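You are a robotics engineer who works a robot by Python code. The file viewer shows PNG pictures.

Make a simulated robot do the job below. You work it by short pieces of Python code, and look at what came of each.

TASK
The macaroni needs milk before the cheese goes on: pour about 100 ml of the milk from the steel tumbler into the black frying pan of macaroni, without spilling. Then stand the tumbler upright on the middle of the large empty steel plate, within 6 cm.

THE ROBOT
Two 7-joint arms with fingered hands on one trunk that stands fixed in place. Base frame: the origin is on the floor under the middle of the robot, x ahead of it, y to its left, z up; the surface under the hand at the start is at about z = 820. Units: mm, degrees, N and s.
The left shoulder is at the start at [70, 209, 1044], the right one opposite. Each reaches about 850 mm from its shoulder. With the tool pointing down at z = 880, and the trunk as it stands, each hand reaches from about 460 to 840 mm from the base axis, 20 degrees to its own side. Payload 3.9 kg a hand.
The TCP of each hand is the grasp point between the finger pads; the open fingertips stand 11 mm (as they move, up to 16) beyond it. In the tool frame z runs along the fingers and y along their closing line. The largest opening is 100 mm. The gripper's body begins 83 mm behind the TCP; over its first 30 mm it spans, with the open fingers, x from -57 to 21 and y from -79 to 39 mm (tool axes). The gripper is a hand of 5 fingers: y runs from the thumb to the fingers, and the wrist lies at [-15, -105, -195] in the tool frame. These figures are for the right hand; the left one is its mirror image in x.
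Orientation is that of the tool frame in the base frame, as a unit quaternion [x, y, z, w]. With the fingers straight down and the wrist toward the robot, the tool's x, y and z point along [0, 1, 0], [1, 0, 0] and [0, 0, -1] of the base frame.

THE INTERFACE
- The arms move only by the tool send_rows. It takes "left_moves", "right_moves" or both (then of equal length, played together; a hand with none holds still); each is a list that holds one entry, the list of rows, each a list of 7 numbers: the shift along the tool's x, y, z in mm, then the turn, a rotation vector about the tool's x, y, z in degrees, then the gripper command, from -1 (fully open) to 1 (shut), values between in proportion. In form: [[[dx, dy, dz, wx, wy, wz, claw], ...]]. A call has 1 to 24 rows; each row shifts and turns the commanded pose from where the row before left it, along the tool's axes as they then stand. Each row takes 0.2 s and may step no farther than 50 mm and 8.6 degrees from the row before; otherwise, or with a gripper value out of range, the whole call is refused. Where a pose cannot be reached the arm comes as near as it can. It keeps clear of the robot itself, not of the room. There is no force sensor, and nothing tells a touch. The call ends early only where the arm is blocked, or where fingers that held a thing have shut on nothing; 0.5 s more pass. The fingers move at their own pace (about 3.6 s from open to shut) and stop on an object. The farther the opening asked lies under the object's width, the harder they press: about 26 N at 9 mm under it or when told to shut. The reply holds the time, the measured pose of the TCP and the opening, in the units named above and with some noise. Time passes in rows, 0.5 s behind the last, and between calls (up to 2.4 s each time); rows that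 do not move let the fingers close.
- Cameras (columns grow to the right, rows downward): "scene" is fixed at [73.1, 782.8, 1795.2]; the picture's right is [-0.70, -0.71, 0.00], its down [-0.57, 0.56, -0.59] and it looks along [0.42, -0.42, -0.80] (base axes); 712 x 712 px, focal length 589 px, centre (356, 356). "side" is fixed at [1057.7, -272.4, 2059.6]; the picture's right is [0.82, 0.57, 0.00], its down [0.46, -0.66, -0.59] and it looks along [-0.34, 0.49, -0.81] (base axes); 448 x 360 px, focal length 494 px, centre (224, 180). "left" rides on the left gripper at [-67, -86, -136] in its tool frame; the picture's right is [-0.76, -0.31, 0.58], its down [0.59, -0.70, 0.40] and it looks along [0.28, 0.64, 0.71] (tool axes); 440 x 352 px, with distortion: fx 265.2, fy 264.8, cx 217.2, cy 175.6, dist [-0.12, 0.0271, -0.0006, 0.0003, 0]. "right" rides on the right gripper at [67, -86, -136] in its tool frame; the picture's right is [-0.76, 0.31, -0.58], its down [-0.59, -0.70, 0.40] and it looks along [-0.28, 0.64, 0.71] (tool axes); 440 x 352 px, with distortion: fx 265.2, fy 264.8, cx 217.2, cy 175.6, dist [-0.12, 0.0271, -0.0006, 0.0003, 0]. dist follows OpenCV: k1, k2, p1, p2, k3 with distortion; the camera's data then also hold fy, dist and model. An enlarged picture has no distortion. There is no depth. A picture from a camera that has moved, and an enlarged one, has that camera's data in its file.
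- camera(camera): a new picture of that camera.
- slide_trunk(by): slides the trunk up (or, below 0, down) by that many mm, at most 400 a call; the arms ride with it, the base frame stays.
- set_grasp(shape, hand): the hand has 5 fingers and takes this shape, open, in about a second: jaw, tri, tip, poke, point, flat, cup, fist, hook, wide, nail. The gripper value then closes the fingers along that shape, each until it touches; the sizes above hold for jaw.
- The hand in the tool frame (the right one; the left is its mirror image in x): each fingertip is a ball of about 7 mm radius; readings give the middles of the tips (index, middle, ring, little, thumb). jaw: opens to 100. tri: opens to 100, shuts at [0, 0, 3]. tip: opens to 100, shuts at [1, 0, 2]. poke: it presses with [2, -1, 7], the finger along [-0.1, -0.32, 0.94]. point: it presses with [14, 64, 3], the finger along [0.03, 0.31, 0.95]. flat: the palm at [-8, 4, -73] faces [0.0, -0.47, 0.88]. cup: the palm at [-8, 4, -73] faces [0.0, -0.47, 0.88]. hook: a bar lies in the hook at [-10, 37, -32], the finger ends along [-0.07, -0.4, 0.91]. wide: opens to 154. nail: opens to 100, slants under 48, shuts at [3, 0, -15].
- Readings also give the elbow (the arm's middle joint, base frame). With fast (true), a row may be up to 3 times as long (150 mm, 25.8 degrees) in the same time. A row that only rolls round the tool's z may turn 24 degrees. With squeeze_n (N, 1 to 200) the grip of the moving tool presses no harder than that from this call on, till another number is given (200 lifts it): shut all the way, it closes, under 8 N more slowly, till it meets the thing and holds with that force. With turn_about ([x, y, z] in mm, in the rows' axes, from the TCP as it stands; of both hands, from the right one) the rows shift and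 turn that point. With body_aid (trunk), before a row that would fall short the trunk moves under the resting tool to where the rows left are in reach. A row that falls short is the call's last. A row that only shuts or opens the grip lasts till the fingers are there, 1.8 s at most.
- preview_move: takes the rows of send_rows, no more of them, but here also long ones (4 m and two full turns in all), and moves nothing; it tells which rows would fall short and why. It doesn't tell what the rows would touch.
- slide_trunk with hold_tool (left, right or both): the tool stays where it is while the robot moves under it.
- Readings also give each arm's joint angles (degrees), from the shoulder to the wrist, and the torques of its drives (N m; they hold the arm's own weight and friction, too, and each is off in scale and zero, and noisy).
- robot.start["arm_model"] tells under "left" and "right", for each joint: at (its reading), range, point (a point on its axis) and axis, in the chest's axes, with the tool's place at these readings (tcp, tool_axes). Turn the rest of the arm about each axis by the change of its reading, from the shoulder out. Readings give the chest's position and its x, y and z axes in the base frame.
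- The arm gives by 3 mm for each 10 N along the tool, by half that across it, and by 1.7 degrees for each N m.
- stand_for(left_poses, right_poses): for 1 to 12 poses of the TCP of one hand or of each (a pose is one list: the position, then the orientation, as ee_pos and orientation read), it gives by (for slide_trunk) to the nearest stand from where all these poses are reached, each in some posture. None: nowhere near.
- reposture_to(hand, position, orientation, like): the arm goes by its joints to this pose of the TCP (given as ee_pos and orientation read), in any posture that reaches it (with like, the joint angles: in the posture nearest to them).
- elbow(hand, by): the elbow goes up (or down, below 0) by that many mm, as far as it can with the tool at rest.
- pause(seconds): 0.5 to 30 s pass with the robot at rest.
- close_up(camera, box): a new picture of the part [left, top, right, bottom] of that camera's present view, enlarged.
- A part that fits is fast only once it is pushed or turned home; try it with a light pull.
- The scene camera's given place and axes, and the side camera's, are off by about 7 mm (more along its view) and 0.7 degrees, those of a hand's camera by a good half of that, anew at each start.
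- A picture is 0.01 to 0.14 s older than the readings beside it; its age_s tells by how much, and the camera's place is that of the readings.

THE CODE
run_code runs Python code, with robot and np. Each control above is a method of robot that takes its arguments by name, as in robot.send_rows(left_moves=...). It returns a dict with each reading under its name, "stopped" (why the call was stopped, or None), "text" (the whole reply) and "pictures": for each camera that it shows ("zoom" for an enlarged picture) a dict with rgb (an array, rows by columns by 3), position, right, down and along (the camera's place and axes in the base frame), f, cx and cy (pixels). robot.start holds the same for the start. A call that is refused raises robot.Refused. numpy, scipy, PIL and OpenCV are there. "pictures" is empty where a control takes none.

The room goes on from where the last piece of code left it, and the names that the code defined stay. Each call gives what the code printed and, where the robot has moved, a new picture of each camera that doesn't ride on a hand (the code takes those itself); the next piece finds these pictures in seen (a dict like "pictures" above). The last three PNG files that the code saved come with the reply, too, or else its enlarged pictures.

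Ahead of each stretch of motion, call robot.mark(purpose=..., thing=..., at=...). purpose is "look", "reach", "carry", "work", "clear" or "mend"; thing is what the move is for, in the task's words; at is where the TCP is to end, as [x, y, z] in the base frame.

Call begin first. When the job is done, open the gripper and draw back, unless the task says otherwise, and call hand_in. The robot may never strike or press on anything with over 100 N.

Request:
begin()

```text
The code runs in /workdir/runs/start0.
t: 0.0
left_ee_pos: [421.8, 537.8, 1169.4]
left_orientation: [0.707, 0.708, 0.0, -0.001]
left_finger_gap: 100.0
left_shape: jaw
left_fingertips: [[-6.6, 54.7, -0.5], [11.1, 57.0, 4.4], [27.9, 58.5, 0.0], [43.3, 53.5, -20.0], [0.4, -58.5, 3.1]]
left_joint angles: [133.2, 0.2, -100.6, 75.5, -138.6, 127.2, 58.2]
left_joint torques: [7.78, -6.14, -6.12, -4.01, 0.67, 0.5, 0.03]
left_elbow: [278.9, 239.6, 1246.1]
right_ee_pos: [453.0, 130.5, 1251.4]
right_orientation: [0.429, 0.903, -0.001, 0.0]
right_finger_gap: 99.9
right_shape: jaw
right_fingertips: [[6.4, 54.6, 0.1], [-12.2, 57.0, 4.3], [-27.8, 57.0, 0.4], [-43.1, 53.2, -20.7], [0.1, -58.0, 3.1]]
right_joint angles: [162.1, -0.7, 56.2, 60.4, 2.6, -85.3, 35.6]
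right_joint torques: [8.73, 7.14, 1.43, -8.2, -0.2, 0.36, 0.05]
right_elbow: [174.0, -179.0, 1316.5]
trunk travel left (down, up): [-686.0, 154.0]
chest position: [0.5, 0.1, 1043.1]
chest axes: [[1.0, 0.0, 0.0], [0.0, 1.0, 0.0], [0.0, 0.0, 1.0]]
at 0 s; pictures: scene, side
```

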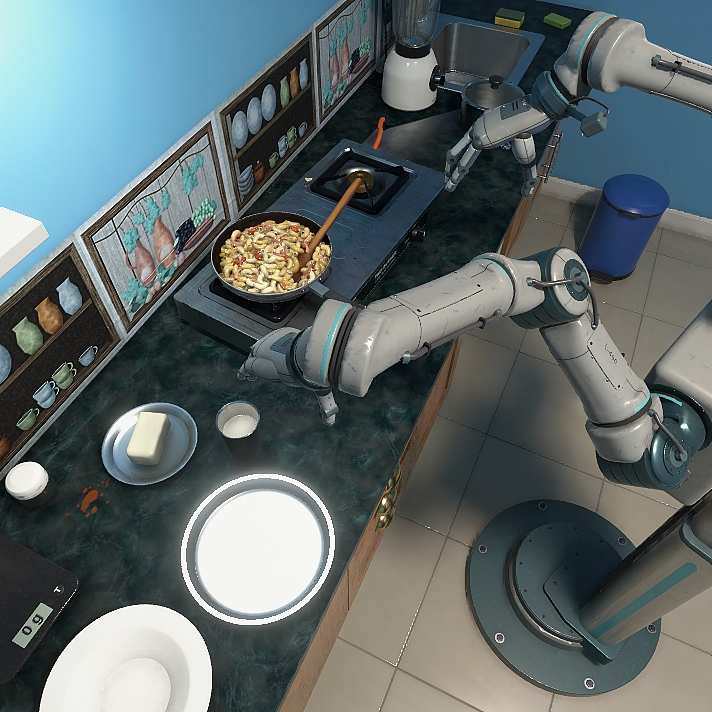

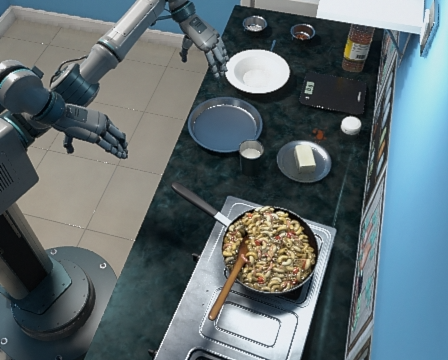

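```python
import json
s=robot.start
print({k:v for k,v in s.items() if k not in('pictures','text')})
for c,p in s['pictures'].items():
    print(c,{k:v for k,v in p.items() if k!='rgb'})
from PIL import Image
z1=robot.close_up(camera='scene',box=[190,375,290,475]); 
z2=robot.close_up(camera='side',box=[220,120,285,185]); 
print(z1['text'])
print({k:v for k,v in z1['pictures']['zoom'].items() if k!='rgb'})
print({k:v for k,v in z2['pictures']['zoom'].items() if k!='rgb'})
```

```text
{'stopped': None, 't': 0.0, 'left_ee_pos': [421.8, 537.8, 1169.4], 'left_orientation': [0.707, 0.708, 0.0, -0.001], 'left_finger_gap': 100.0, 'left_shape': 'jaw', 'left_fingertips': [[-6.6, 54.7, -0.5], [11.1, 57.0, 4.4], [27.9, 58.5, 0.0], [43.3, 53.5, -20.0], [0.4, -58.5, 3.1]], 'left_joint angles': [133.2, 0.2, -100.6, 75.5, -138.6, 127.2, 58.2], 'left_joint torques': [7.78, -6.14, -6.12, -4.01, 0.67, 0.5, 0.03], 'left_elbow': [278.9, 239.6, 1246.1], 'right_ee_pos': [453.0, 130.5, 1251.4], 'right_orientation': [0.429, 0.903, -0.001, 0.0], 'right_finger_gap': 99.9, 'right_shape': 'jaw', 'right_fingertips': [[6.4, 54.6, 0.1], [-12.2, 57.0, 4.3], [-27.8, 57.0, 0.4], [-43.1, 53.2, -20.7], [0.1, -58.0, 3.1]], 'right_joint angles': [162.1, -0.7, 56.2, 60.4, 2.6, -85.3, 35.6], 'right_joint torques': [8.73, 7.14, 1.43, -8.2, -0.2, 0.36, 0.05], 'right_elbow': [174.0, -179.0, 1316.5], 'trunk travel left (down, up)': [-686.0, 154.0], 'chest position': [0.5, 0.1, 1043.1], 'chest axes': [[1.0, 0.0, 0.0], [0.0, 1.0, 0.0], [0.0, 0.0, 1.0]], 'arm_model': {'left': {'at': [133.19, 0.18, -100.57, 75.48, -138.62, 127.16, 58.19], 'range': [[-66.0, 170.0], [-23.0, 147.0], [-147.0, 147.0], [2.0, 144.0], [-164.0, 164.0], [-164.0, 164.0], [-172.0, 172.0]], 'point': [[70.0, 139.5, 0.0], [70.0, 208.7, 0.0], [133.0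, 209.0, 59.2], [276.3, 238.8, 201.1], [304.5, 334.3, 252.0], [318.0, 552.4, 320.5], [351.1, 552.5, 276.6]], 'axis': [[0.0, -1.0, 0.0], [-0.6845, 0.0, 0.729], [-0.729, -0.0032, -0.6845], [-0.6724, -0.1835, 0.7171], [-0.059, -0.9524, -0.299], [-0.8888, -0.4563, -0.0441], [-0.6021, -0.0005, 0.7984]], 'slides': [False, False, False, False, False, False, False], 'tcp': [423.3, 537.6, 125.6], 'tool_axes': [[0.0002, 1.0, 0.0008], [1.0, -0.0002, 0.0004], [0.0004, 0.0008, -1.0]]}, 'right': {'at': [162.09, -0.66, 56.16, 60.35, 2.6, -85.35, 35.65], 'range': [[-66.0, 170.0], [-23.0, 147.0], [-147.0, 147.0], [2.0, 144.0], [-164.0, 164.0], [-164.0, 164.0], [-172.0, 172.0]], 'point': [[70.0, -139.5, 0.0], [70.0, -208.8, 0.0], [96.6, -207.8, 82.2], [174.2, -180.8, 268.8], [240.2, -114.2, 329.8], [379.9, 52.4, 401.7], [405.7, 73.3, 357.8]], 'axis': [[0.0, -1.0, 0.0], [0.9516, 0.0, -0.3075], [0.3075, 0.0116, 0.9515], [-0.7923, 0.5569, 0.2493], [0.6101, 0.7275, 0.3139], [0.9903, -0.1021, -0.0946], [0.4679, 0.3794, -0.7982]], 'slides': [False, False, False, False, False, False, False], 'tcp': [452.3, 130.4, 206.9], 'tool_axes': [[-0.6307, 0.776, -0.0008], [0.776, 0.6307, 0.0008], [0.0011, -0.0001, -1.0]]}}}
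scene {'position': array([  73.1,  782.8, 1795.2]), 'right': array([-0.7027, -0.7115,  0.    ]), 'down': array([-0.5719,  0.5648, -0.595 ]), 'along': array([ 0.4233, -0.4181, -0.8038]), 'f': 589.0, 'cx': 356.0, 'cy': 356.0, 'age_s': 0.069}
right {'position': array([ 343.4,  129.9, 1387.2]), 'right': array([ 0.7153, -0.3937,  0.5773]), 'down': array([-0.1741, -0.9006, -0.3984]), 'along': array([ 0.6767,  0.1845, -0.7127]), 'f': 265.2, 'cx': 217.2, 'cy': 175.6, 'fy': 264.8, 'dist': array([-0.12  ,  0.0271, -0.0006,  0.0003,  0.    ]), 'model': 'radial', 'age_s': 0.083}
left {'position': array([ 336.3,  470.8, 1305.7]), 'right': array([-0.3081, -0.7552, -0.5785]), 'down': array([-0.7017,  0.5911, -0.3978]), 'along': array([ 0.6423,  0.2834, -0.7121]), 'f': 265.2, 'cx': 217.2, 'cy': 175.6, 'fy': 264.8, 'dist': array([-0.12  ,  0.0271, -0.0006,  0.0003,  0.    ]), 'model': 'radial', 'age_s': 0.097}
side {'position': array([1057.7, -272.4, 2059.6]), 'right': array([0.824 , 0.5665, 0.    ]), 'down': array([ 0.4566, -0.6641, -0.592 ]), 'along': array([-0.3354,  0.4878, -0.806 ]), 'f': 494.5, 'cx': 224.0, 'cy': 180.0, 'age_s': 0.092}
7.12 times; it has an f, cx and cy of its own
{'position': array([  73.1,  782.8, 1795.2]), 'right': array([-0.7027, -0.7115,  0.    ]), 'down': array([-0.5719,  0.5648, -0.595 ]), 'along': array([ 0.4233, -0.4181, -0.8038]), 'f': 4193.7, 'cx': 1181.9, 'cy': -135.3, 'age_s': 0.069}
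{'position': array([1057.7, -272.4, 2059.6]), 'right': array([0.824 , 0.5665, 0.    ]), 'down': array([ 0.4566, -0.6641, -0.592 ]), 'along': array([-0.3354,  0.4878, -0.806 ]), 'f': 2739.0, 'cx': 66.2, 'cy': 332.3, 'age_s': 0.092}
at 0 s; pictures: 002_zoom.png, 003_zoom.png
```

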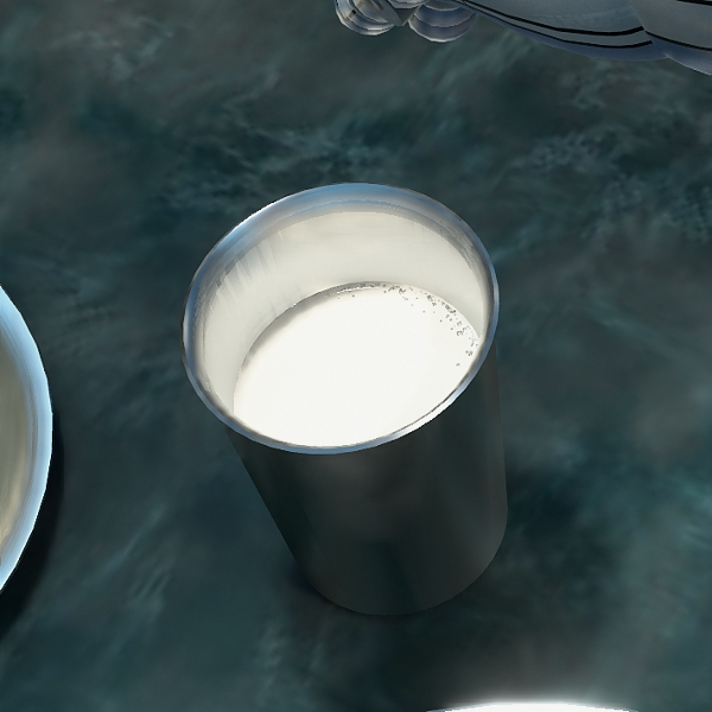

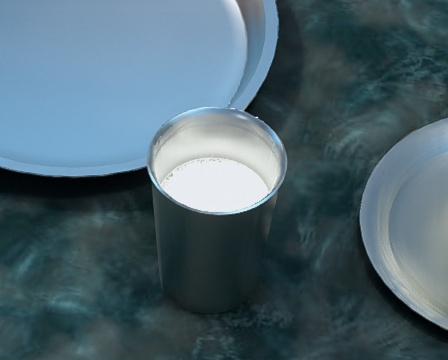

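```python
import cv2
Z1=z1['pictures']['zoom'];Z2=z2['pictures']['zoom']
def sv(p,name,k=1,g=1.0):
    a=p['rgb'] if isinstance(p,dict) else p
    if g!=1.0: a=(255*(a/255.)**g).astype(np.uint8)
    im=Image.fromarray(a)
    if k!=1: im=im.resize((int(im.width*k),int(im.height*k)),Image.LANCZOS)
    im.save(name)
Z3=robot.close_up(camera='scene',box=[195,160,385,350])['pictures']['zoom']
Z4=robot.close_up(camera='side',box=[160,170,340,330])['pictures']['zoom']
Z5=robot.close_up(camera='scene',box=[170,460,350,640])['pictures']['zoom']
Z6=robot.close_up(camera='side',box=[175,85,280,170])['pictures']['zoom']
sv(Z3,'a.png');sv(Z4,'b.png',2)
sv(np.hstack([s['pictures']['left']['rgb'],s['pictures']['right']['rgb']]),'c.png',2)
```

```text
at 0 s; pictures: a.png, b.png, c.png
```

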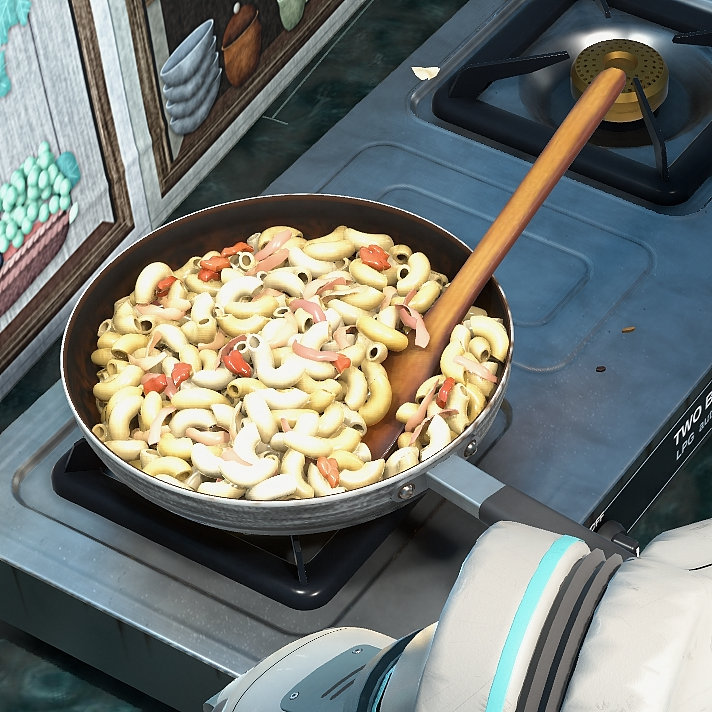

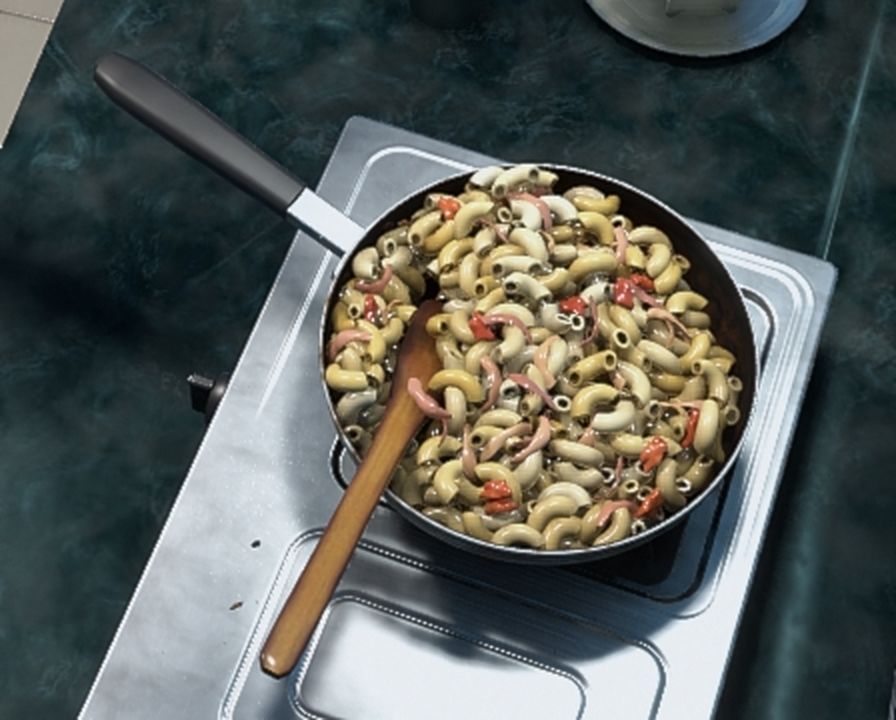

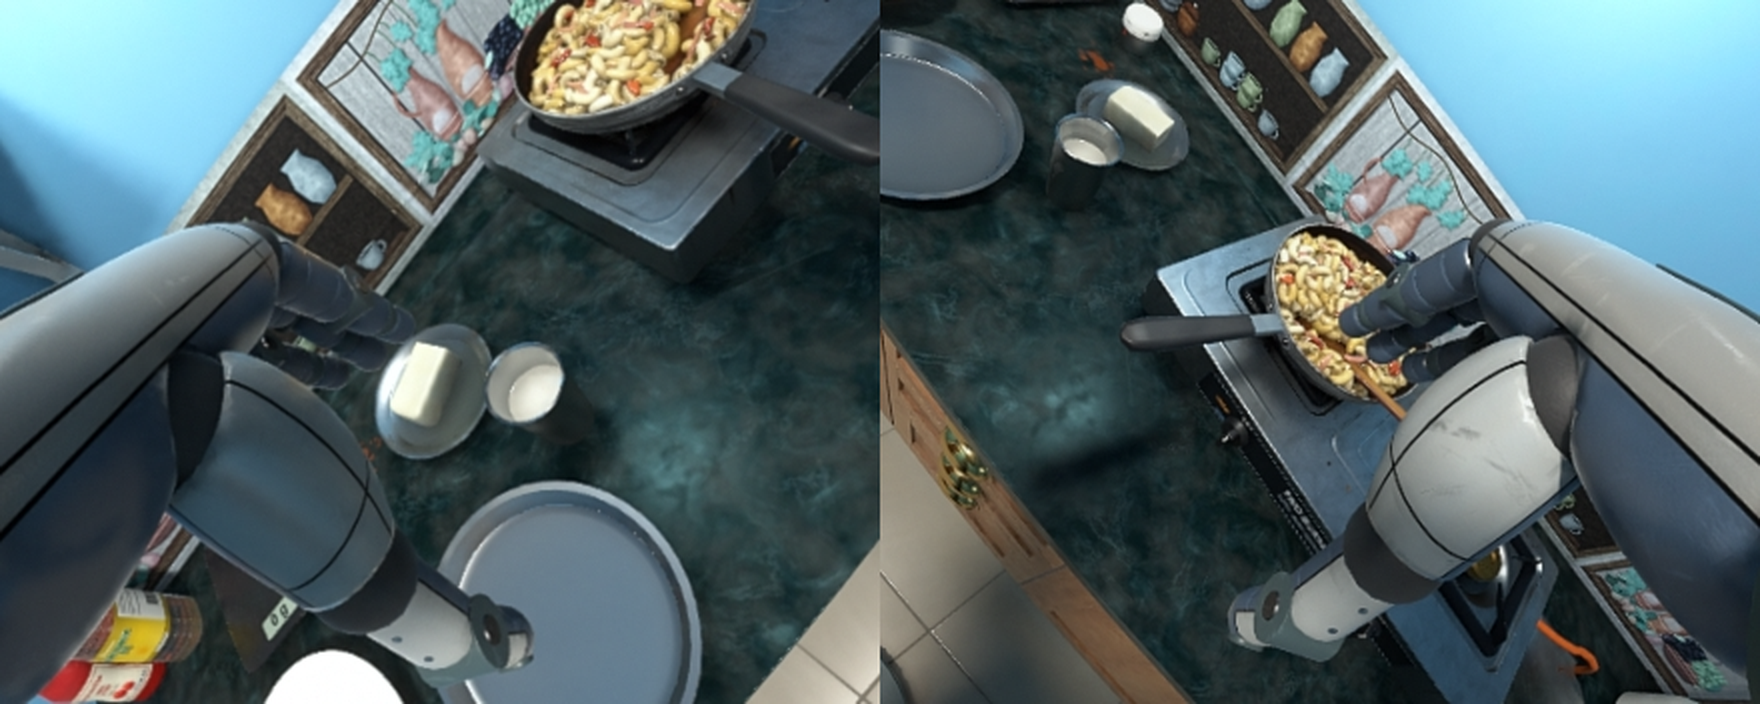

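```python
Z7=robot.close_up(camera='left',box=[228,160,308,235])['pictures']['zoom']
Z8=robot.close_up(camera='right',box=[62,48,142,112])['pictures']['zoom']
for z in (Z7,Z8): print(z['rgb'].shape,{k:v for k,v in z.items() if k!='rgb'})
sv(Z7,'a.png',2,.6);sv(Z8,'b.png',2,.6);sv(Z2,'c.png',2,.6)
```

```text
(351, 440, 3) {'position': array([ 336.3,  470.8, 1305.7]), 'right': array([-0.3081, -0.7552, -0.5785]), 'down': array([-0.7017,  0.5911, -0.3978]), 'along': array([ 0.6423,  0.2834, -0.7121]), 'f': 1214.8, 'cx': -17.2, 'cy': 72.5, 'age_s': 0.097}
(351, 440, 3) {'position': array([ 343.4,  129.9, 1387.2]), 'right': array([ 0.7153, -0.3937,  0.5773]), 'down': array([-0.1741, -0.9006, -0.3984]), 'along': array([ 0.6767,  0.1845, -0.7127]), 'f': 1288.0, 'cx': 809.7, 'cy': 664.8, 'age_s': 0.083}
at 0 s; pictures: a.png, b.png, c.png
```

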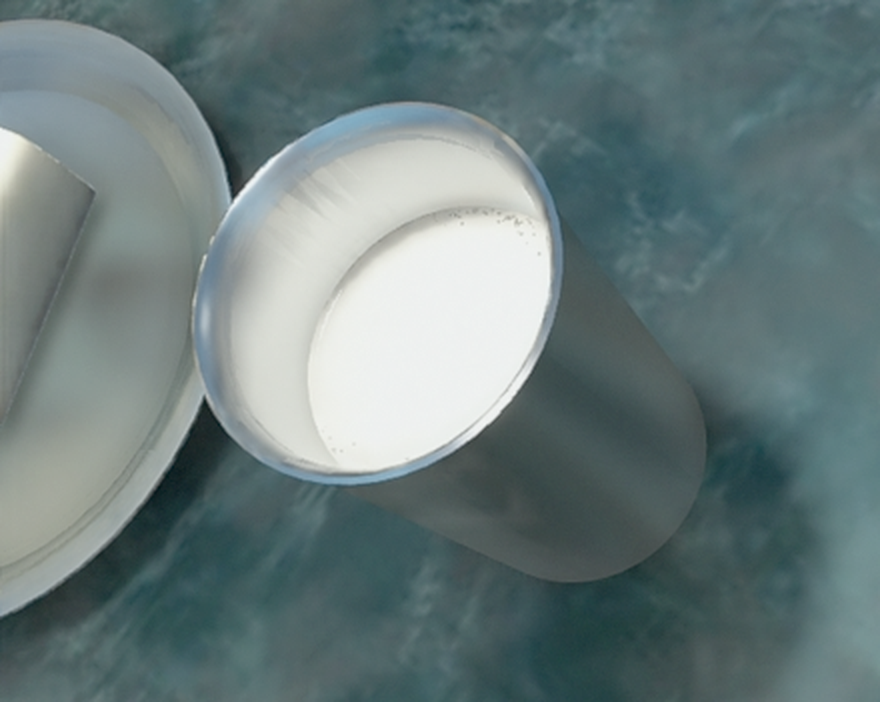

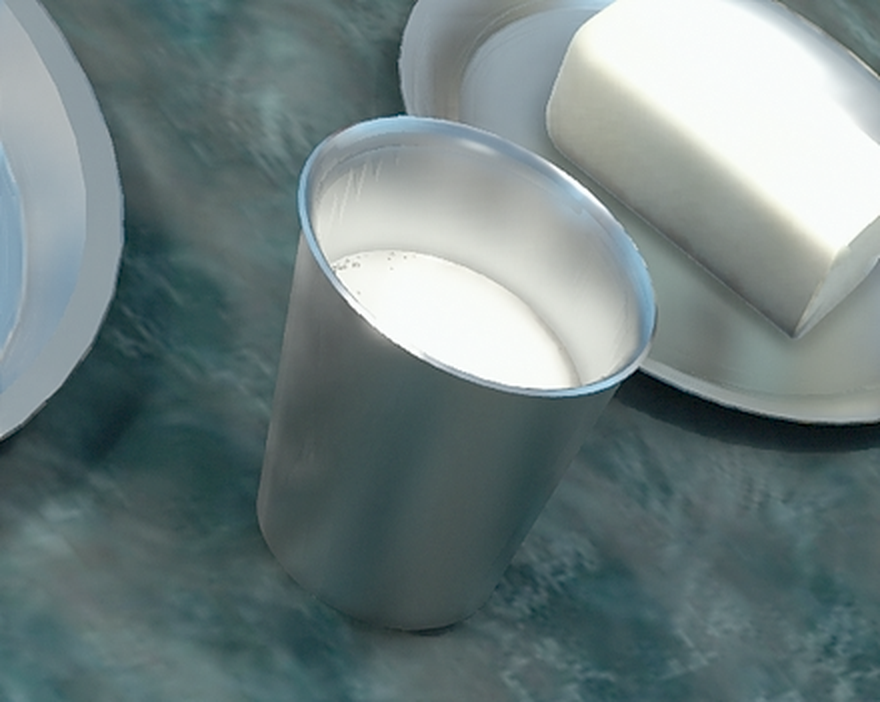

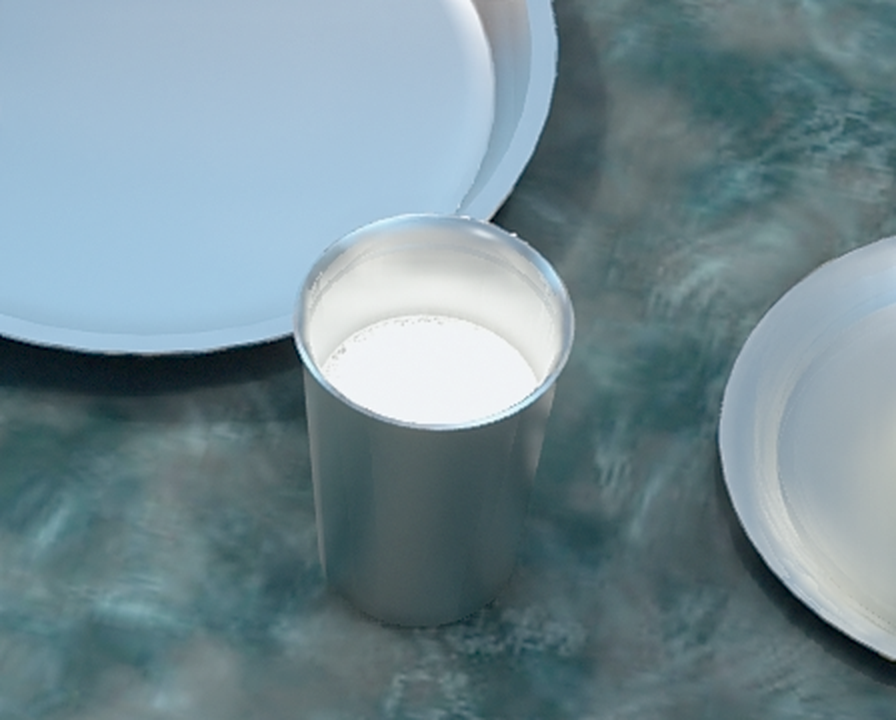

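```python
from scipy.optimize import least_squares
from scipy.spatial.transform import Rotation as Rot
def ray(p,uv):
    uv=np.atleast_2d(np.array(uv,float))
    if 'dist' in p:
        K=np.array([[p['f'],0,p['cx']],[0,p['fy'],p['cy']],[0,0,1]])
        n=cv2.undistortPoints(uv.reshape(-1,1,2),K,np.array(p['dist'])).reshape(-1,2)
    else: n=(uv-[p['cx'],p['cy']])/p['f']
    d=n[:,:1]*p['right']+n[:,1:]*p['down']+p['along']
    return d/np.linalg.norm(d,axis=1,keepdims=True)
def proj(p,X):
    X=np.atleast_2d(X)-p['position']
    n=np.stack([X@p['right'],X@p['down']],1)/(X@p['along'])[:,None]
    if 'dist' in p:
        k1,k2,p1,p2,k3=p['dist'];x,y=n.T;r2=x*x+y*y;f=1+k1*r2+k2*r2*r2
        n=np.stack([x*f+2*p1*x*y+p2*(r2+2*x*x),y*f+p1*(r2+2*y*y)+2*p2*x*y],1)
        return n*[p['f'],p['fy']]+[p['cx'],p['cy']]
    return n*p['f']+[p['cx'],p['cy']]
def onz(p,uv,z):
    d=ray(p,uv);return p['position']+d*((z-p['position'][2])/d[:,2])[:,None]
def tri(obs):
    A=np.zeros((3,3));b=np.zeros(3)
    for p,uv in obs:
        d=ray(p,uv)[0];M=np.eye(3)-np.outer(d,d);A+=M;b+=M@p['position']
    X=np.linalg.solve(A,b)
    return X,[round(float(np.linalg.norm(np.cross(X-p['position'],ray(p,uv)[0]))),1) for p,uv in obs]
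def circ(P):
    P=P[:,:2];A=np.c_[2*P,np.ones(len(P))];c=np.linalg.lstsq(A,(P**2).sum(1),rcond=None)[0]
    r=np.sqrt(c[2]+c[0]**2+c[1]**2);return c[:2],r,np.std(np.linalg.norm(P-c[:2],axis=1))
rim={'scene':(Z1,np.array([[182,335],[200,270],[260,210],[350,182],[420,195],[475,238],[499,305],[480,368],[420,425],[320,454],[250,440],[200,395]])),
'side':(Z2,np.array([[294,322],[320,260],[370,224],[430,213],[510,234],[558,275],[575,325],[555,380],[500,419],[440,430],[370,415],[315,373]])/2),
'left':(Z7,np.array([[192,320],[207,250],[260,170],[330,120],[410,101],[490,122],[545,180],[563,260],[545,350],[480,430],[410,473],[340,485],[270,467],[210,405]])/2),
'right':(Z8,np.array([[298,195],[320,145],[400,115],[490,134],[570,180],[635,245],[657,315],[635,372],[560,397],[470,382],[390,340],[325,272]])/2)}
for z in (915,925,935):
  for k,(p,uv) in rim.items(): print(z,k,circ(onz(p,uv,z)))
obs=[(p,proj(p,np.r_[circ(onz(p,uv,925))[0],925])[0]) for p,uv in rim.values()]
print(tri(obs))
base={'scene':(Z1,np.array([[315,588],[345,609],[385,616],[430,608],[470,586],[497,553],[507,520]])),
'side':(Z2,np.array([[328,582],[360,613],[415,627],[470,614],[510,580]])/2),
'left':(Z7,np.array([[530,574],[575,582],[630,568],[680,525],[705,465],[700,410]])/2),
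'right':(Z8,np.array([[258,520],[275,560],[320,600],[370,624],[420,630],[470,615]])/2)}
for k,(p,uv) in base.items(): print('base',k,circ(onz(p,uv,820)))
```

```text
915 scene (array([583.1879595 , 565.16955676]), np.float64(37.88183054906825), np.float64(0.24076016599792022))
915 side (array([583.32104167, 562.58999711]), np.float64(38.0189789064371), np.float64(0.27392235635009266))
915 left (array([594.62820645, 561.30915053]), np.float64(39.59826714953297), np.float64(0.17317020729196744))
915 right (array([599.37229264, 562.12225381]), np.float64(38.636311666762225), np.float64(0.2931502350340724))
925 scene (array([577.39282249, 567.64206805]), np.float64(37.45145301498996), np.float64(0.23802487667735361))
925 side (array([587.4655372 , 555.29495957]), np.float64(37.686819384283545), np.float64(0.27152918531785286))
925 left (array([588.01627386, 558.99256106]), np.float64(38.584746106552885), np.float64(0.16873790098811664))
925 right (array([593.95144782, 552.96888122]), np.float64(37.81809244467998), np.float64(0.2869420555543294))
935 scene (array([571.59768548, 570.11457933]), np.float64(37.02107548091823), np.float64(0.23528958735676145))
935 side (array([591.61003273, 547.99992203]), np.float64(37.354659862118424), np.float64(0.26913601428563183))
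935 left (array([581.40434126, 556.67597159]), np.float64(37.571225063576755), np.float64(0.16430559468425301))
935 right (array([588.53060299, 543.81550863]), np.float64(36.99987322259669), np.float64(0.28073387607457895))
(array([589.38068125, 560.71124202, 917.83682055]), [8.0, 4.7, 2.8, 8.2])
base scene (array([579.29726402, 568.07369774]), np.float64(28.036384818484038), np.float64(0.13352986104419265))
base side (array([584.77556624, 558.2481172 ]), np.float64(28.715252348306876), np.float64(0.3145647802139523))
base left (array([589.55769806, 560.55512955]), np.float64(28.108334809249143), np.float64(0.028463142475832988))
base right (array([595.60752297, 555.53981353]), np.float64(27.94123403772328), np.float64(0.13601350388665986))
at 0 s; pictures: none, as the robot has not moved
```

```python
milk={'scene':(Z1,np.array([[234,405],[243,365],[275,322],[320,293],[370,282],[420,288],[460,310],[478,338]])),
'side':(Z2,np.array([[326,358],[350,333],[390,317],[430,314],[475,323],[515,348],[537,380]])/2),
'left':(Z7,np.array([[335,462],[314,420],[307,375],[318,320],[350,268],[400,227],[460,207],[510,209],[545,225]])/2),
'right':(Z8,np.array([[335,260],[380,249],[430,255],[480,276],[530,310],[565,350],[580,385]])/2)}
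sil={'scene':(Z1,np.array([[232,442],[265,505],[300,567],[498,370],[503,450],[507,510]])),
'side':(Z2,np.array([[304,385],[313,480],[323,565],[553,395],[537,480],[519,560]])/2),
'left':(Z7,np.array([[360,492],[440,532],[520,570],[575,232],[630,305],[690,387]])/2),
'right':(Z8,np.array([[295,265],[276,380],[260,490],[605,405],[545,500],[490,590]])/2)}
cen={}
for k in rim:
    p,uv=rim[k];cb,rb,_=circ(onz(p,base[k][1],821))
    zs=np.arange(910,935,.1);zr=zs[np.argmin([np.linalg.norm(circ(onz(p,uv,z))[0]-cb) for z in zs])]
    cr,rr,_=circ(onz(p,uv,zr));cen[k]=(cr,zr)
    zs=np.arange(860,925,.1)
    sd=[np.std(np.linalg.norm(onz(p,milk[k][1],z)[:,:2]-cr,axis=1)) for z in zs];zm=zs[np.argmin(sd)]
    print(k,'rim',cr.round(1),round(zr,1),round(rr,1),'milk z',round(zm,1),'r',np.linalg.norm(onz(p,milk[k][1],zm)[:,:2]-cr,axis=1).mean().round(1),min(sd))
    for d in ray(p,sil[k][1]):
        t=((cr-p['position'][:2])@d[:2])/(d[:2]@d[:2]);X=p['position']+t*d
        print('   sil z',round(X[2],1),'r',round(np.linalg.norm(X[:2]-cr),1))
sv(Z5,'a.png',1,1.0);sv(Z6,'b.png',2)
```

```text
scene rim [578.3 567.2] 923.4 37.5 milk z 887.2 r 31.2 0.3350353344203084
   sil z 887.0 r 33.8
   sil z 852.5 r 31.6
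   sil z 816.0 r 28.8
   sil z 879.3 r 32.7
   sil z 839.9 r 28.8
   sil z 808.7 r 25.8
side rim [585.9 558. ] 921.3 37.8 milk z 886.5 r 31.5 0.5169953091925319
   sil z 891.5 r 34.6
   sil z 849.4 r 31.0
   sil z 810.2 r 27.1
   sil z 894.3 r 33.7
   sil z 856.3 r 31.5
   sil z 818.9 r 28.6
left rim [589.3 559.5] 923.0 38.8 milk z 887.7 r 31.8 0.4388809703563026
   sil z 888.2 r 33.5
   sil z 854.0 r 31.6
   sil z 816.5 r 29.0
   sil z 885.8 r 33.9
   sil z 850.7 r 30.6
   sil z 807.1 r 26.2
right rim [595.1 554.9] 922.9 38.0 milk z 887.2 r 31.4 0.36668753505422785
   sil z 897.1 r 34.4
   sil z 859.7 r 31.3
   sil z 820.8 r 27.6
   sil z 899.6 r 34.3
   sil z 860.6 r 30.9
   sil z 820.9 r 27.8
at 0 s; pictures: a.png, b.png
```

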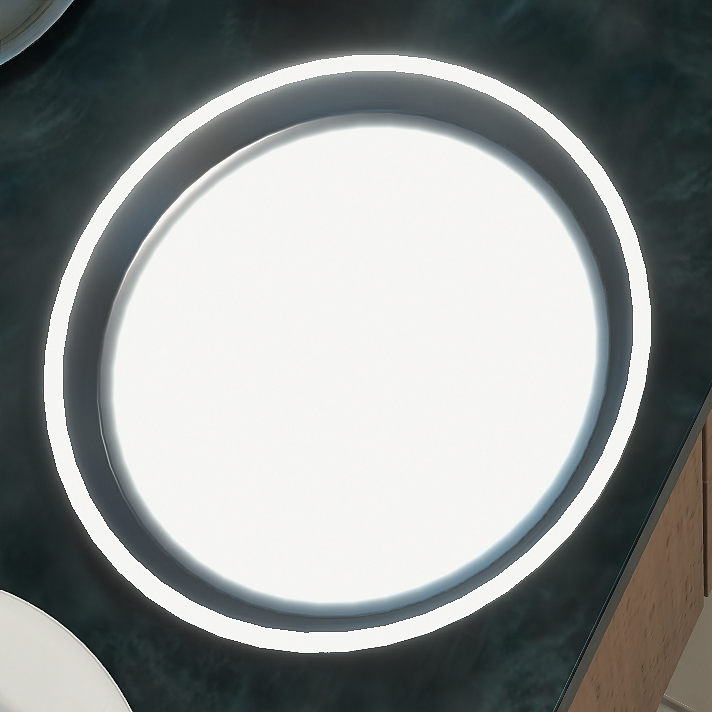

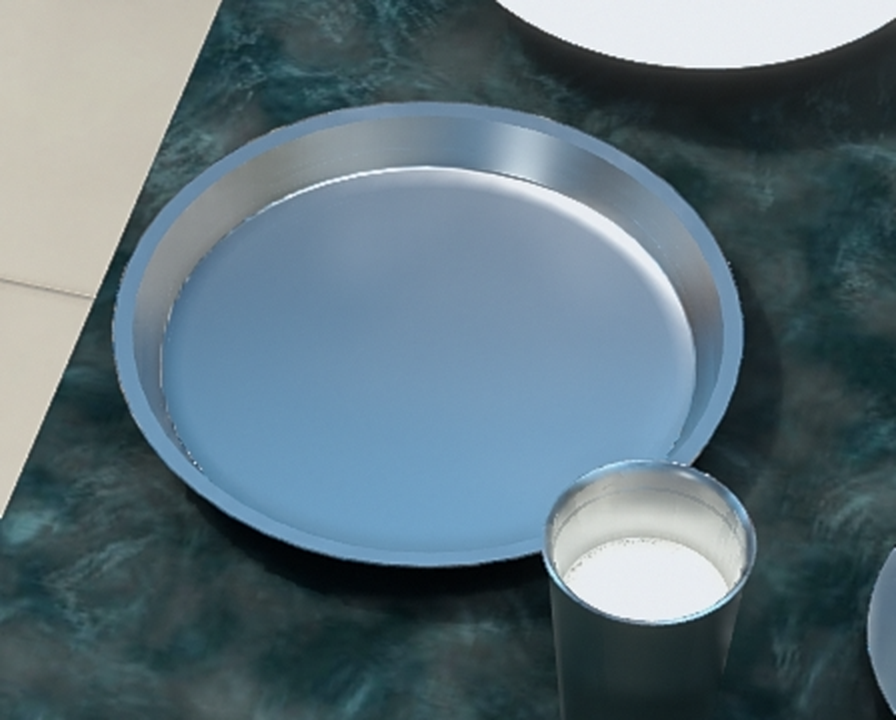

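```python
PL=s['pictures']['left'];PR=s['pictures']['right'];PS=s['pictures']['scene'];PD=s['pictures']['side']
def fit2(views,z0,z1):
    zs=np.arange(z0,z1,.5)
    e=[np.std([circ(onz(p,uv,z))[0] for p,uv in views],axis=0).sum() for z in zs]
    z=zs[np.argmin(e)]
    print(z,[(c.round(1),round(r,1),round(e,2)) for c,r,e in [circ(onz(p,uv,z)) for p,uv in views]])
plate=[(Z5,[[44,370],[90,215],[200,104],[380,54],[540,108],[630,225],[651,320],[610,480],[480,612],[320,653],[170,605],[75,495]]),
(Z6,np.array([[112,335],[160,213],[280,130],[435,101],[600,135],[710,225],[744,325],[715,435],[430,567],[270,535],[160,450]])/2)]
fit2(plate,820,880)
pf=[(Z5,[[113,385],[160,245],[260,155],[385,126],[520,175],[597,335],[550,495],[440,584],[335,603],[200,555],[135,475]])]
for z in (821,825): print('floor',circ(onz(*pf[0],z)))
for z in (840,845,850): print('rim',z,circ(onz(*plate[0],z)),circ(onz(*plate[1],z)),circ(onz(PL,np.array([[440,560],[490,500],[555,480],[630,500],[685,560],[703,640]])/2,z)))
pan=[(Z3,[[60,360],[90,277],[170,220],[300,193],[420,217],[495,280],[514,340],[490,410],[400,475],[260,503],[150,478],[85,430]]),
(Z4,np.array([[320,345],[345,255],[430,185],[530,164],[640,190],[730,270],[759,375],[730,470],[650,535],[550,555],[440,530],[350,450]])/2)]
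fit2(pan,900,1100)
print('spoon end',tri([(Z3,[613,74]),(Z4,np.array([275,668])/2)]))
print('handle junction',tri([(Z3,[505,487]),(Z4,np.array([287,210])/2)]), tri([(Z3,[480,505]),(Z4,np.array([307,187])/2)]))
print('handle end',tri([(Z4,np.array([100,68])/2),(PR,[(1122-880)/2,334/2])]))
print('stove corner',tri([(Z4,np.array([352,117])/2),(PR,[(1157-880)/2,271/2]),(PL,[672/2,250/2])]))
print('butter plate',circ(onz(PS,[[102,450],[120,417],[160,402],[190,414],[198,437],[180,470],[140,485],[112,474]],835)))
print('butter',tri([(PS,[148,433]),(PD,[305,155])]))
print('white bowl',circ(onz(PD,[[225,70],[257,49],[290,70],[257,93]],860)))
print('counter edge',onz(PS,[[275,712],[372,520],[450,355]],820))
print('wall base',onz(PS,[[125,335],[5,460],[320,125]],820))
print('shelf',tri([(PS,[48,235]),(PD,[318,3])]))
```

```text
835.5 [(array([418.9, 666.2]), np.float64(124.4), np.float64(1.24)), (array([418.2, 666.1]), np.float64(124.9), np.float64(0.65))]
floor (array([414.70113412, 667.32476869]), np.float64(100.27422198690523), np.float64(0.8976818322413948))
floor (array([413.29854272, 667.79890226]), np.float64(99.86250274245329), np.float64(0.8939960107170829))
rim 840 (array([417.2489509 , 666.74556937]), np.float64(123.81165024856122), np.float64(1.2348429104184606)) (array([420.52192482, 662.6458749 ]), np.float64(124.41717476134113), np.float64(0.6426589915580806)) (array([423.79813274, 662.50412668]), np.float64(128.72255390754455), np.float64(1.1905629829641906))
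rim 845 (array([415.4475012 , 667.35305697]), np.float64(123.16355743947221), np.float64(1.2283791179644257)) (array([423.13416685, 658.81246282]), np.float64(123.90710107012556), np.float64(0.640024279391978)) (array([422.8587068 , 660.44589041]), np.float64(127.34052090446768), np.float64(1.177780472947325))
rim 850 (array([413.6460515 , 667.96054456]), np.float64(122.51546463038135), np.float64(1.2219153255103976)) (array([425.74640888, 654.97905074]), np.float64(123.39702737890781), np.float64(0.6373895672258347)) (array([421.91928085, 658.38765413]), np.float64(125.95848790138969), np.float64(1.1649979629304654))
968.0 [(array([816.6, 287.3]), np.float64(120.5), np.float64(1.42)), (array([816.1, 281.9]), np.float64(121.8), np.float64(0.46))]
spoon end (array([ 813.0829772 ,   40.2547567 , 1009.93759335]), [2.8, 2.8])
handle junction (array([651.94347464, 277.49880908, 969.82524685]), [2.6, 2.6]) (array([652.05277353, 295.88996584, 970.49343723]), [1.7, 1.7])
handle end (array([ 517.58813032,  277.63335326, 1006.12644429]), [2.2, 2.2])
stove corner (array([622.75420911, 387.69077962, 906.2383675 ]), [2.5, 4.8, 3.8])
butter plate (array([704.61200495, 687.84058756]), np.float64(85.49902780770576), np.float64(0.4737061379218191))
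butter (array([710.43678504, 683.05961859, 852.89412125]), [0.5, 0.5])
white bowl (array([380.10826777, 925.78949478]), np.float64(117.0816793124097), np.float64(0.16343645342183785))
counter edge [[219.17687905 800.50267452 820.        ]
 [319.52040355 500.978403   820.        ]
 [452.25851039 135.80587205 820.        ]]
wall base [[ 969.41563924  584.42453196  820.        ]
 [ 868.26959027  896.13796041  820.        ]
 [1253.60871553 -236.29214425  820.        ]]
shelf (array([ 656.56883327,  685.63685521, 1366.71005038]), [9.7, 9.7])
at 0 s; pictures: none, as the robot has not moved
```

```python
for n,a,b in [('tom1',[374,256],[497,494]),('tom2',[237,362],[573,305]),('tom3',[328,470],[449,208]),('tom4',[446,390],[372,308]),('tom5',[341,363],[480,327]),('tom6',[180,374],[624,292]),('tom7',[215,265],[653,452]),('onion',[412,322],[424,402])]:
    print(n,tri([(Z3,a),(Z4,np.array(b)/2)]))
H=102.5
def mk(wall,zb):
    zz=np.arange(zb+.125,H,.25); r=28.1+0.082*zz-wall+np.clip((zz-96)/6.5,0,1)**2*1.6
    return zz,r
def vol_level(m,h): zz,r=m;return (np.pi*r*r*.25)[zz<h].sum()/1000
def vol_tilt(m,th,head=0):
    zz,r=m;t=np.radians(th)
    lev=np.max(zz*np.cos(t)-r*np.sin(t))+head
    u=np.clip((zz*np.cos(t)-lev)/np.sin(t)/r,-1,1)
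    return (r*r*(np.arccos(u)-u*np.sqrt(1-u*u))*.25).sum()/1000
for wall,zb in((2.1,3),(1,1.5)):
    m=mk(wall,zb);V0=vol_level(m,67.2);print('V0',V0)
    for th in (44,46,48,50,55,60,64,66,68,70,72,74,76): print(th,[round(V0-vol_tilt(m,th,h)) for h in (0,1,2,3)])
AM=s['arm_model']['left']
def fk(q,chest=np.array([0,0,1043.6])):
    R=np.eye(3);t=np.zeros(3);pts=[]
    for i in range(7):
        a=np.array(AM['axis'][i]);p=np.array(AM['point'][i]);pts.append(R@p+t+chest)
        Ri=Rot.from_rotvec(a/np.linalg.norm(a)*np.radians(q[i]-AM['at'][i])).as_matrix()
        t=R@(p-Ri@p)+t;R=R@Ri
    return R@np.array(AM['tcp'])+t+chest,R@np.array(AM['tool_axes']).T,np.array(pts)
def Rg(h,p):
    h,p=np.radians([h,p]);z=np.array([np.cos(h)*np.cos(p),np.sin(h)*np.cos(p),-np.sin(p)]);y=np.array([-np.sin(h),np.cos(h),0])
    return np.c_[np.cross(y,z),y,z]
def rows_from(P0,R0,poses,g):
    rows=[];P,R=P0,R0
    gs=g if np.ndim(g) else [g]*len(poses)
    for (Pn,Rn),gi in zip(poses,gs):
        rows.append([*map(float,R.T@(Pn-P)),*map(float,Rot.from_matrix(R.T@Rn).as_rotvec(degrees=True)),float(gi)]);P,R=Pn,Rn
    return rows
P0=np.array(s['left_ee_pos']);R0=Rot.from_quat(s['left_orientation']).as_matrix()
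Rt=Rg(0,22);G=np.array([591,560,891.])
r=robot.preview_move(left_moves=[rows_from(P0,R0,[(G-90*Rt[:,2],Rt),(G,Rt)],-1)])
print({k:v for k,v in r.items()})
```

```text
tom1 (array([842.38858386, 201.43956091, 956.2983433 ]), [2.2, 2.2])
tom2 (array([819.07469347, 317.23475709, 968.8466848 ]), [1.9, 1.9])
tom3 (array([726.70660611, 332.70855465, 966.97002435]), [1.9, 1.9])
tom4 (array([726.77818043, 251.79473938, 967.83985043]), [1.4, 1.4])
tom5 (array([782.59377544, 276.85576604, 965.96417073]), [1.4, 1.4])
tom6 (array([837.3051143 , 342.5817994 , 964.82941451]), [1.5, 1.5])
tom7 (array([899.00765967, 270.16664329, 956.62744955]), [2.1, 2.1])
onion (array([782.32721073, 224.10587144, 960.8046406 ]), [3.5, 3.5])
V0 168.82145090205532
44 [-5, -10, -14, -19]
46 [2, -2, -7, -12]
48 [10, 5, 1, -4]
50 [18, 13, 8, 4]
55 [41, 36, 31, 26]
60 [69, 63, 57, 52]
64 [91, 86, 81, 75]
66 [102, 97, 92, 86]
68 [112, 107, 102, 97]
70 [122, 117, 112, 107]
72 [131, 126, 122, 117]
74 [139, 135, 131, 126]
76 [147, 143, 139, 134]
V0 185.3984842129907
44 [-2, -7, -12, -16]
46 [6, 1, -4, -9]
48 [14, 9, 4, -1]
50 [23, 18, 13, 8]
55 [49, 43, 38, 32]
60 [79, 73, 67, 61]
64 [103, 97, 92, 86]
66 [114, 109, 104, 98]
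68 [125, 120, 115, 109]
70 [136, 131, 126, 120]
72 [145, 140, 136, 131]
74 [154, 150, 145, 140]
76 [162, 158, 154, 149]
{'stopped': None, 'text': 'every row is in reach\nleft fingertips at the last pose, as now bent (base frame): [[595.0, 614.0, 897.0], [593.0, 616.0, 880.0], [583.0, 617.0, 865.0], [558.0, 612.0, 859.0], [596.0, 501.0, 890.0]]', 'every row is in reach': '', 'left fingertips at the last pose, as now bent (base frame)': [[595.0, 614.0, 897.0], [593.0, 616.0, 880.0], [583.0, 617.0, 865.0], [558.0, 612.0, 859.0], [596.0, 501.0, 890.0]], 'pictures': {}}
at 0 s; pictures: scene, side
```

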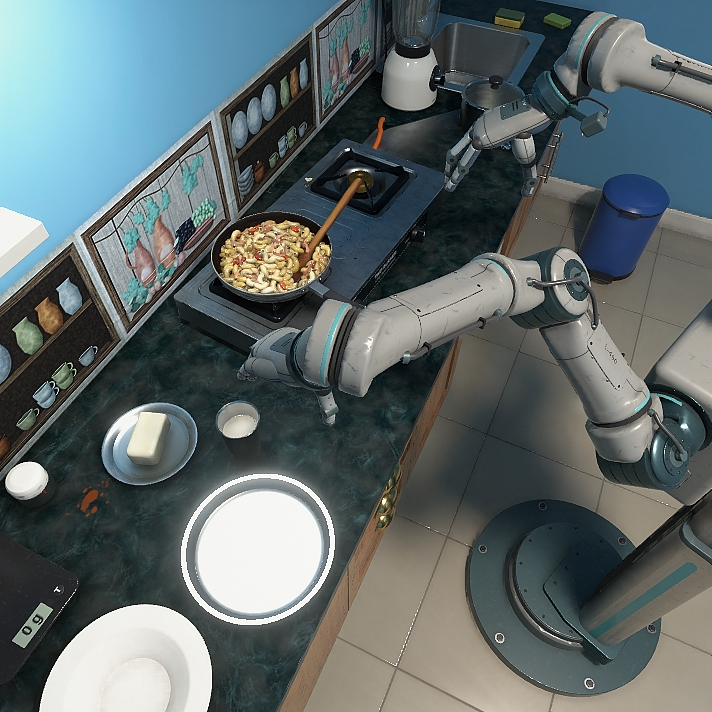

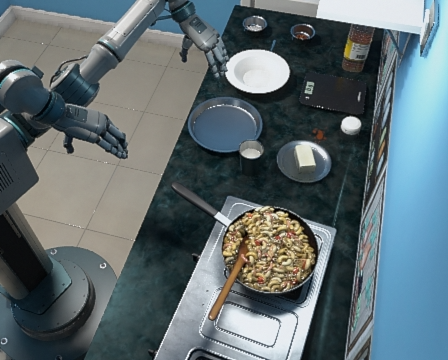

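```python
from scipy.spatial.transform import Slerp
RG=np.array(AM['range'])
def err(q,P,R,ch):
    p,r,_=fk(q,ch);return np.r_[(P-p)/200,Rot.from_matrix(R@r.T).as_rotvec()]
def ik(q,P,R,ch=np.array([0,0,1043.6]),k=0.0):
    q=np.array(q,float)
    for it in range(30):
        e=err(q,P,R,ch);J=np.stack([(e-err(q+np.eye(7)[i]*.01,P,R,ch))/np.radians(.01) for i in range(7)],1)
        Jp=J.T@np.linalg.inv(J@J.T+1e-4*np.eye(6));dq=Jp@e
        if it==0 and k: u=(q-RG.mean(1))/(np.ptp(RG,axis=1)/2); dq+=(np.eye(7)-Jp@J)@(-k*u**5)
        q+=np.degrees(dq)
        if np.abs(dq).max()<1e-4:break
    return q
def ease(n,a=.25):
    t=(np.arange(n)+.5)/n;v=np.minimum(1,np.minimum(t,1-t)/a);v=np.sin(v*np.pi/2)**1.3;return np.cumsum(v)/v.sum()
def bez(pts,u):
    pts=[np.array(p,float) for p in pts]
    while len(pts)>1: pts=[a+(b-a)*u for a,b in zip(pts[:-1],pts[1:])]
    return pts[0]
def rlerp(Ra,Rb,u): return Rot.from_rotvec(Rot.from_matrix(Rb@Ra.T).as_rotvec()*u).as_matrix()@Ra
def seg(pts,Ra,Rb,n,a=.25): return [(bez(pts,u),rlerp(Ra,Rb,u)) for u in ease(n,a)]
def Rz(a): return Rot.from_euler('z',a,degrees=True).as_matrix()
def tiltR(hd,th):
    d=np.array([np.cos(np.radians(hd)),np.sin(np.radians(hd)),0]);return Rot.from_rotvec(np.cross([0,0,1],d)*np.radians(th)).as_matrix(),d
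def sim(hg,hp,rel,hpl,pit=22,k=.1):
    q=np.array(s['left_joint angles']);Rt=Rg(hg,pit);pre=G-90*Rt[:,2]
    st=[('pre',seg([P0,pre],R0,Rt,20)),('grasp',seg([pre,G],Rt,Rt,5))]
    Rp=Rg(hp,pit);pp=[]
    for th in np.linspace(0,68,12):
        T,d=tiltR(hp+rel,th);lip=np.array([820,300,np.interp(th,[0,45,66],[1110,1065,1035])])
        pp.append((lip-T@(d*38+[0,0,31]),T@Rp))
    st+=[('carry',seg([G,G+[0,0,190],pp[0][0]],Rt,Rp,15)),('t37',pp[:7]),('t68',pp[7:]),('back',pp[::-1]),('place',seg([pp[0][0],[420,664,1080],[420,664,893]],Rp,Rg(hpl,pit),15))]
    for n,ps in st:
        m6=999
        for P,R in ps: q=ik(q,P,R,k=k);m6=min(m6,abs(q[5]))
        p,r,pts=fk(q);print(' ',n,q.round(),'min q6',round(m6),'el',pts[3].round(),'wr',pts[5].round(),'tcp',p.round())
for a in [(0,-25,-38,15),(10,-15,-38,25),(-15,-45,-38,0)]:
    print(a);sim(*a)
```

```text
(0, -25, -38, 15)
  pre [108. -18. -66. 122. -29.  66. 130.] min q6 66 el [ 342.  146. 1121.] wr [321. 455. 984.] tcp [508. 560. 925.]
  grasp [108. -13. -58. 106. -17.  50. 126.] min q6 50 el [ 347.  167. 1118.] wr [405. 455. 950.] tcp [591. 560. 891.]
  carry [136.  -6. -27.  73. -54.  12. 144.] min q6 12 el [ 290.  191. 1231.] wr [ 589.  317. 1138.] tcp [ 803.  334. 1079.]
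  t37 [139.   2.  -9.  66. -63. -20. 121.] min q6 1 el [ 282.  225. 1240.] wr [ 608.  280. 1168.] tcp [ 798.  344. 1071.]
  t68 [132.  -2.  -6.  58. -64. -38. 104.] min q6 24 el [ 303.  203. 1215.] wr [ 635.  227. 1157.] tcp [ 800.  338. 1059.]
  back [136.  -5. -26.  73. -52.  12. 142.] min q6 2 el [ 289.  194. 1233.] wr [ 589.  317. 1138.] tcp [ 803.  334. 1079.]
  place [129.  12. -55. 118. -22.  60.  98.] min q6 13 el [ 295.  292. 1206.] wr [267. 514. 952.] tcp [420. 664. 893.]
(10, -15, -38, 25)
  pre [105. -29. -66. 125. -18.  48. 142.] min q6 48 el [ 329.   93. 1101.] wr [344. 409. 984.] tcp [509. 546. 925.]
  grasp [105. -21. -60. 106.  -4.  35. 133.] min q6 35 el [ 344.  132. 1099.] wr [426. 424. 950.] tcp [591. 560. 891.]
  carry [134. -15. -31.  75. -22.   3. 130.] min q6 3 el [ 289.  148. 1223.] wr [ 590.  277. 1138.] tcp [ 797.  330. 1079.]
  t37 [134. -13. -27.  65. -29. -24. 113.] min q6 1 el [ 293.  154. 1220.] wr [ 615.  244. 1168.] tcp [ 791.  339. 1071.]
  t68 [125. -13. -24.  50. -34. -46.  99.] min q6 28 el [ 316.  155. 1186.] wr [ 651.  196. 1157.] tcp [ 794.  334. 1059.]
  back [134. -15. -31.  75. -23.   3. 132.] min q6 1 el [ 289.  148. 1223.] wr [ 590.  277. 1138.] tcp [ 797.  330. 1079.]
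  place [124.   3. -53. 119.  -3.  49. 102.] min q6 4 el [ 317.  249. 1189.] wr [296. 490. 952.] tcp [420. 664. 893.]
(-15, -45, -38, 0)
  pre [111.  -2. -67. 112. -49.  86. 117.] min q6 86 el [ 344.  228. 1134.] wr [303. 528. 984.] tcp [510. 582. 925.]
  grasp [110.  -3. -58. 102. -37.  70. 119.] min q6 70 el [ 347.  220. 1126.] wr [384. 507. 950.] tcp [591. 560. 891.]
  carry [119.  -6. -53.  57. -72.  51. 159.] min q6 51 el [ 332.  204. 1167.] wr [ 609.  395. 1138.] tcp [ 815.  338. 1079.]
  t37 [119. -12. -58.  58. -82.  39. 146.] min q6 39 el [ 328.  173. 1170.] wr [ 614.  354. 1168.] tcp [ 814.  349. 1071.]
  t68 [117. -20. -61.  61. -86.  24. 135.] min q6 24 el [ 325.  132. 1158.] wr [ 622.  295. 1157.] tcp [ 815.  343. 1059.]
  back [124.  -1. -42.  57. -79.  45. 157.] min q6 23 el [ 322.  222. 1185.] wr [ 609.  395. 1138.] tcp [ 815.  338. 1079.]
  place [136.  24. -59. 113. -48.  71.  93.] min q6 46 el [ 258.  347. 1215.] wr [234. 559. 952.] tcp [420. 664. 893.]
at 0 s; pictures: none, as the robot has not moved
```

```python
SH=np.array([70,208.7,1043.6])
def swivel(q,ch=np.array([0,0,1043.6])):
    pts=fk(q,ch)[2];sh=pts[1];w=pts[5]-sh;w/=np.linalg.norm(w);up=np.array([0,0,1.])-w*w[2];up/=np.linalg.norm(up);lf=np.cross(up,w);e=pts[3]-sh
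    return np.degrees(np.arctan2(e@lf,e@up))
def iks(q,P,R,sw,ch=np.array([0,0,1043.6])):
    return least_squares(lambda q:np.r_[err(q,P,R,ch),np.radians(swivel(q,ch)-sw)],q).x
print(swivel(s['left_joint angles']))
def pourpose(hp,rel,th,pit=22):
    T,d=tiltR(hp+rel,th);lip=np.array([820,300,np.interp(th,[0,45,66],[1110,1065,1035])]);return lip-T@(d*38+[0,0,31]),T@Rg(hp,pit)
poses={'pre':(G-90*Rg(-10,22)[:,2],Rg(-10,22)),'grasp':(G,Rg(-10,22)),'c':pourpose(-50,-40,0),'45':pourpose(-50,-40,45),'66':pourpose(-50,-40,66),'place':(np.array([420,664,893.]),Rg(5,22))}
for n,(P,R) in poses.items():
    q=np.array([110,-3,-58,90,-37,60,119.])
    for sw in (0,30,60,90,120,150):
        q=iks(q,P,R,sw);print(n,sw,q.round(),fk(q)[2][3].round())
ps=[poses[k] for k in ('pre','grasp')]+[(G+[0,0,150],Rg(-15,22))]+[poses[k] for k in ('c','45','66')]+[pourpose(-50,-40,76)]+[poses[k] for k in ('45','c')]+[(np.array([420,664,1000.]),Rg(5,22)),poses['place']]
print(robot.preview_move(left_moves=[rows_from(P0,R0,ps,-1)])['text'])
```

```text
-64.03036151553782
pre 0 [157.  26. -46. 116. -44.  54.  77.] [ 188.  355. 1264.]
pre 30 [181.  45. -47. 116. -34.  41.  48.] [  89.  429. 1231.]
pre 60 [218.  61. -64. 116. -14.  34.   7.] [   9.  474. 1142.]
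pre 90 [ 279.   64. -106.  116.    8.   37.  -41.] [ -28.  480. 1020.]
pre 120 [ 323.   50. -131.  116.   16.   48.  -81.] [-15. 444. 898.]
pre 150 [ 349.   31. -135.  116.   12.   62. -114.] [ 47. 377. 809.]
grasp 0 [143.  28. -32. 104. -30.  50.  72.] [ 240.  358. 1224.]
grasp 30 [158.  50. -25. 104. -23.  43.  41.] [ 161.  438. 1195.]
grasp 60 [182.  73. -30. 104. -12.  40.   5.] [  94.  489. 1114.]
grasp 90 [128. 101.  42. 104.  -2.  41. -34.] [  55.  495. 1004.]
grasp 120 [165. 123.  24. 104.   4.  47. -71.] [ 57. 457. 894.]
grasp 150 [ 181.  146.   29.  104.    3.   55. -103.] [ 98. 383. 814.]
c 0 [ 127.   16.  -12.   49. -111.   35.  161.] [ 306.  296. 1187.]
c 30 [ 127.   30.   15.   49. -148.   24.  178.] [ 290.  345. 1173.]
c 60 [ 119.   41.   47.   49. -207.   22.  211.] [ 283.  382. 1137.]
c 90 [ 102.   46.   85.   49. -256.   32.  229.] [ 286.  397. 1087.]
c 120 [  84.   43.  125.   49. -290.   45.  228.] [ 298.  387. 1037.]
c 150 [  74.   33.  158.   49. -317.   57.  219.] [ 316.  354. 1000.]
45 0 [ 133.   11.  -10.   55. -129.   14.  148.] [ 297.  271. 1213.]
45 30 [ 132.   26.   16.   55. -398.  -12.  404.] [ 285.  328. 1197.]
45 60 [ 123.   39.   47.   55. -441.  -25.  427.] [ 282.  371. 1156.]
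45 90 [ 105.   45.   86.   55. -461.  -40.  427.] [ 289.  390. 1099.]
45 120 [  85.   41.  125.   55. -477.  -53.  420.] [ 305.  378. 1042.]
45 150 [  74.   29.  158.   55. -493.  -62.  410.] [ 325.  339. 1000.]
66 0 [134.   8.  -8.  60.  61.   1. -54.] [ 295.  254. 1220.]
66 30 [132.  24.  18.  60.  71.  16. -99.] [ 286.  319. 1203.]
66 60 [ 122.   38.   49.   60.   54.   32. -117.] [ 285.  367. 1156.]
66 90 [ 103.   44.   87.   60.   36.   45. -135.] [ 293.  387. 1092.]
66 120 [  82.   39.  126.   60.   18.   55. -154.] [ 309.  372. 1028.]
66 150 [  70.   26.  158.   60.   -1.   62. -172.] [327. 327. 981.]
place 0 [159.  35. -56. 115. -39.  58.  71.] [ 166.  393. 1245.]
place 30 [190.  49. -63. 115. -32.  47.  43.] [  54.  443. 1213.]
place 60 [233.  57. -85. 115. -19.  40.   8.] [ -36.  465. 1126.]
place 90 [ 280.   53. -110.  115.   -2.   40.  -35.] [ -78.  455. 1007.]
place 120 [ 315.   40. -123.  115.    8.   46.  -75.] [-62. 414. 888.]
place 150 [ 342.   25. -124.  115.    8.   57. -109.] [  7. 354. 801.]
every row is in reach
left fingertips at the last pose, as now bent (base frame): [[420.0, 718.0, 899.0], [417.0, 720.0, 881.0], [407.0, 720.0, 867.0], [382.0, 713.0, 861.0], [430.0, 606.0, 892.0]]
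at 0 s; pictures: scene, side
```

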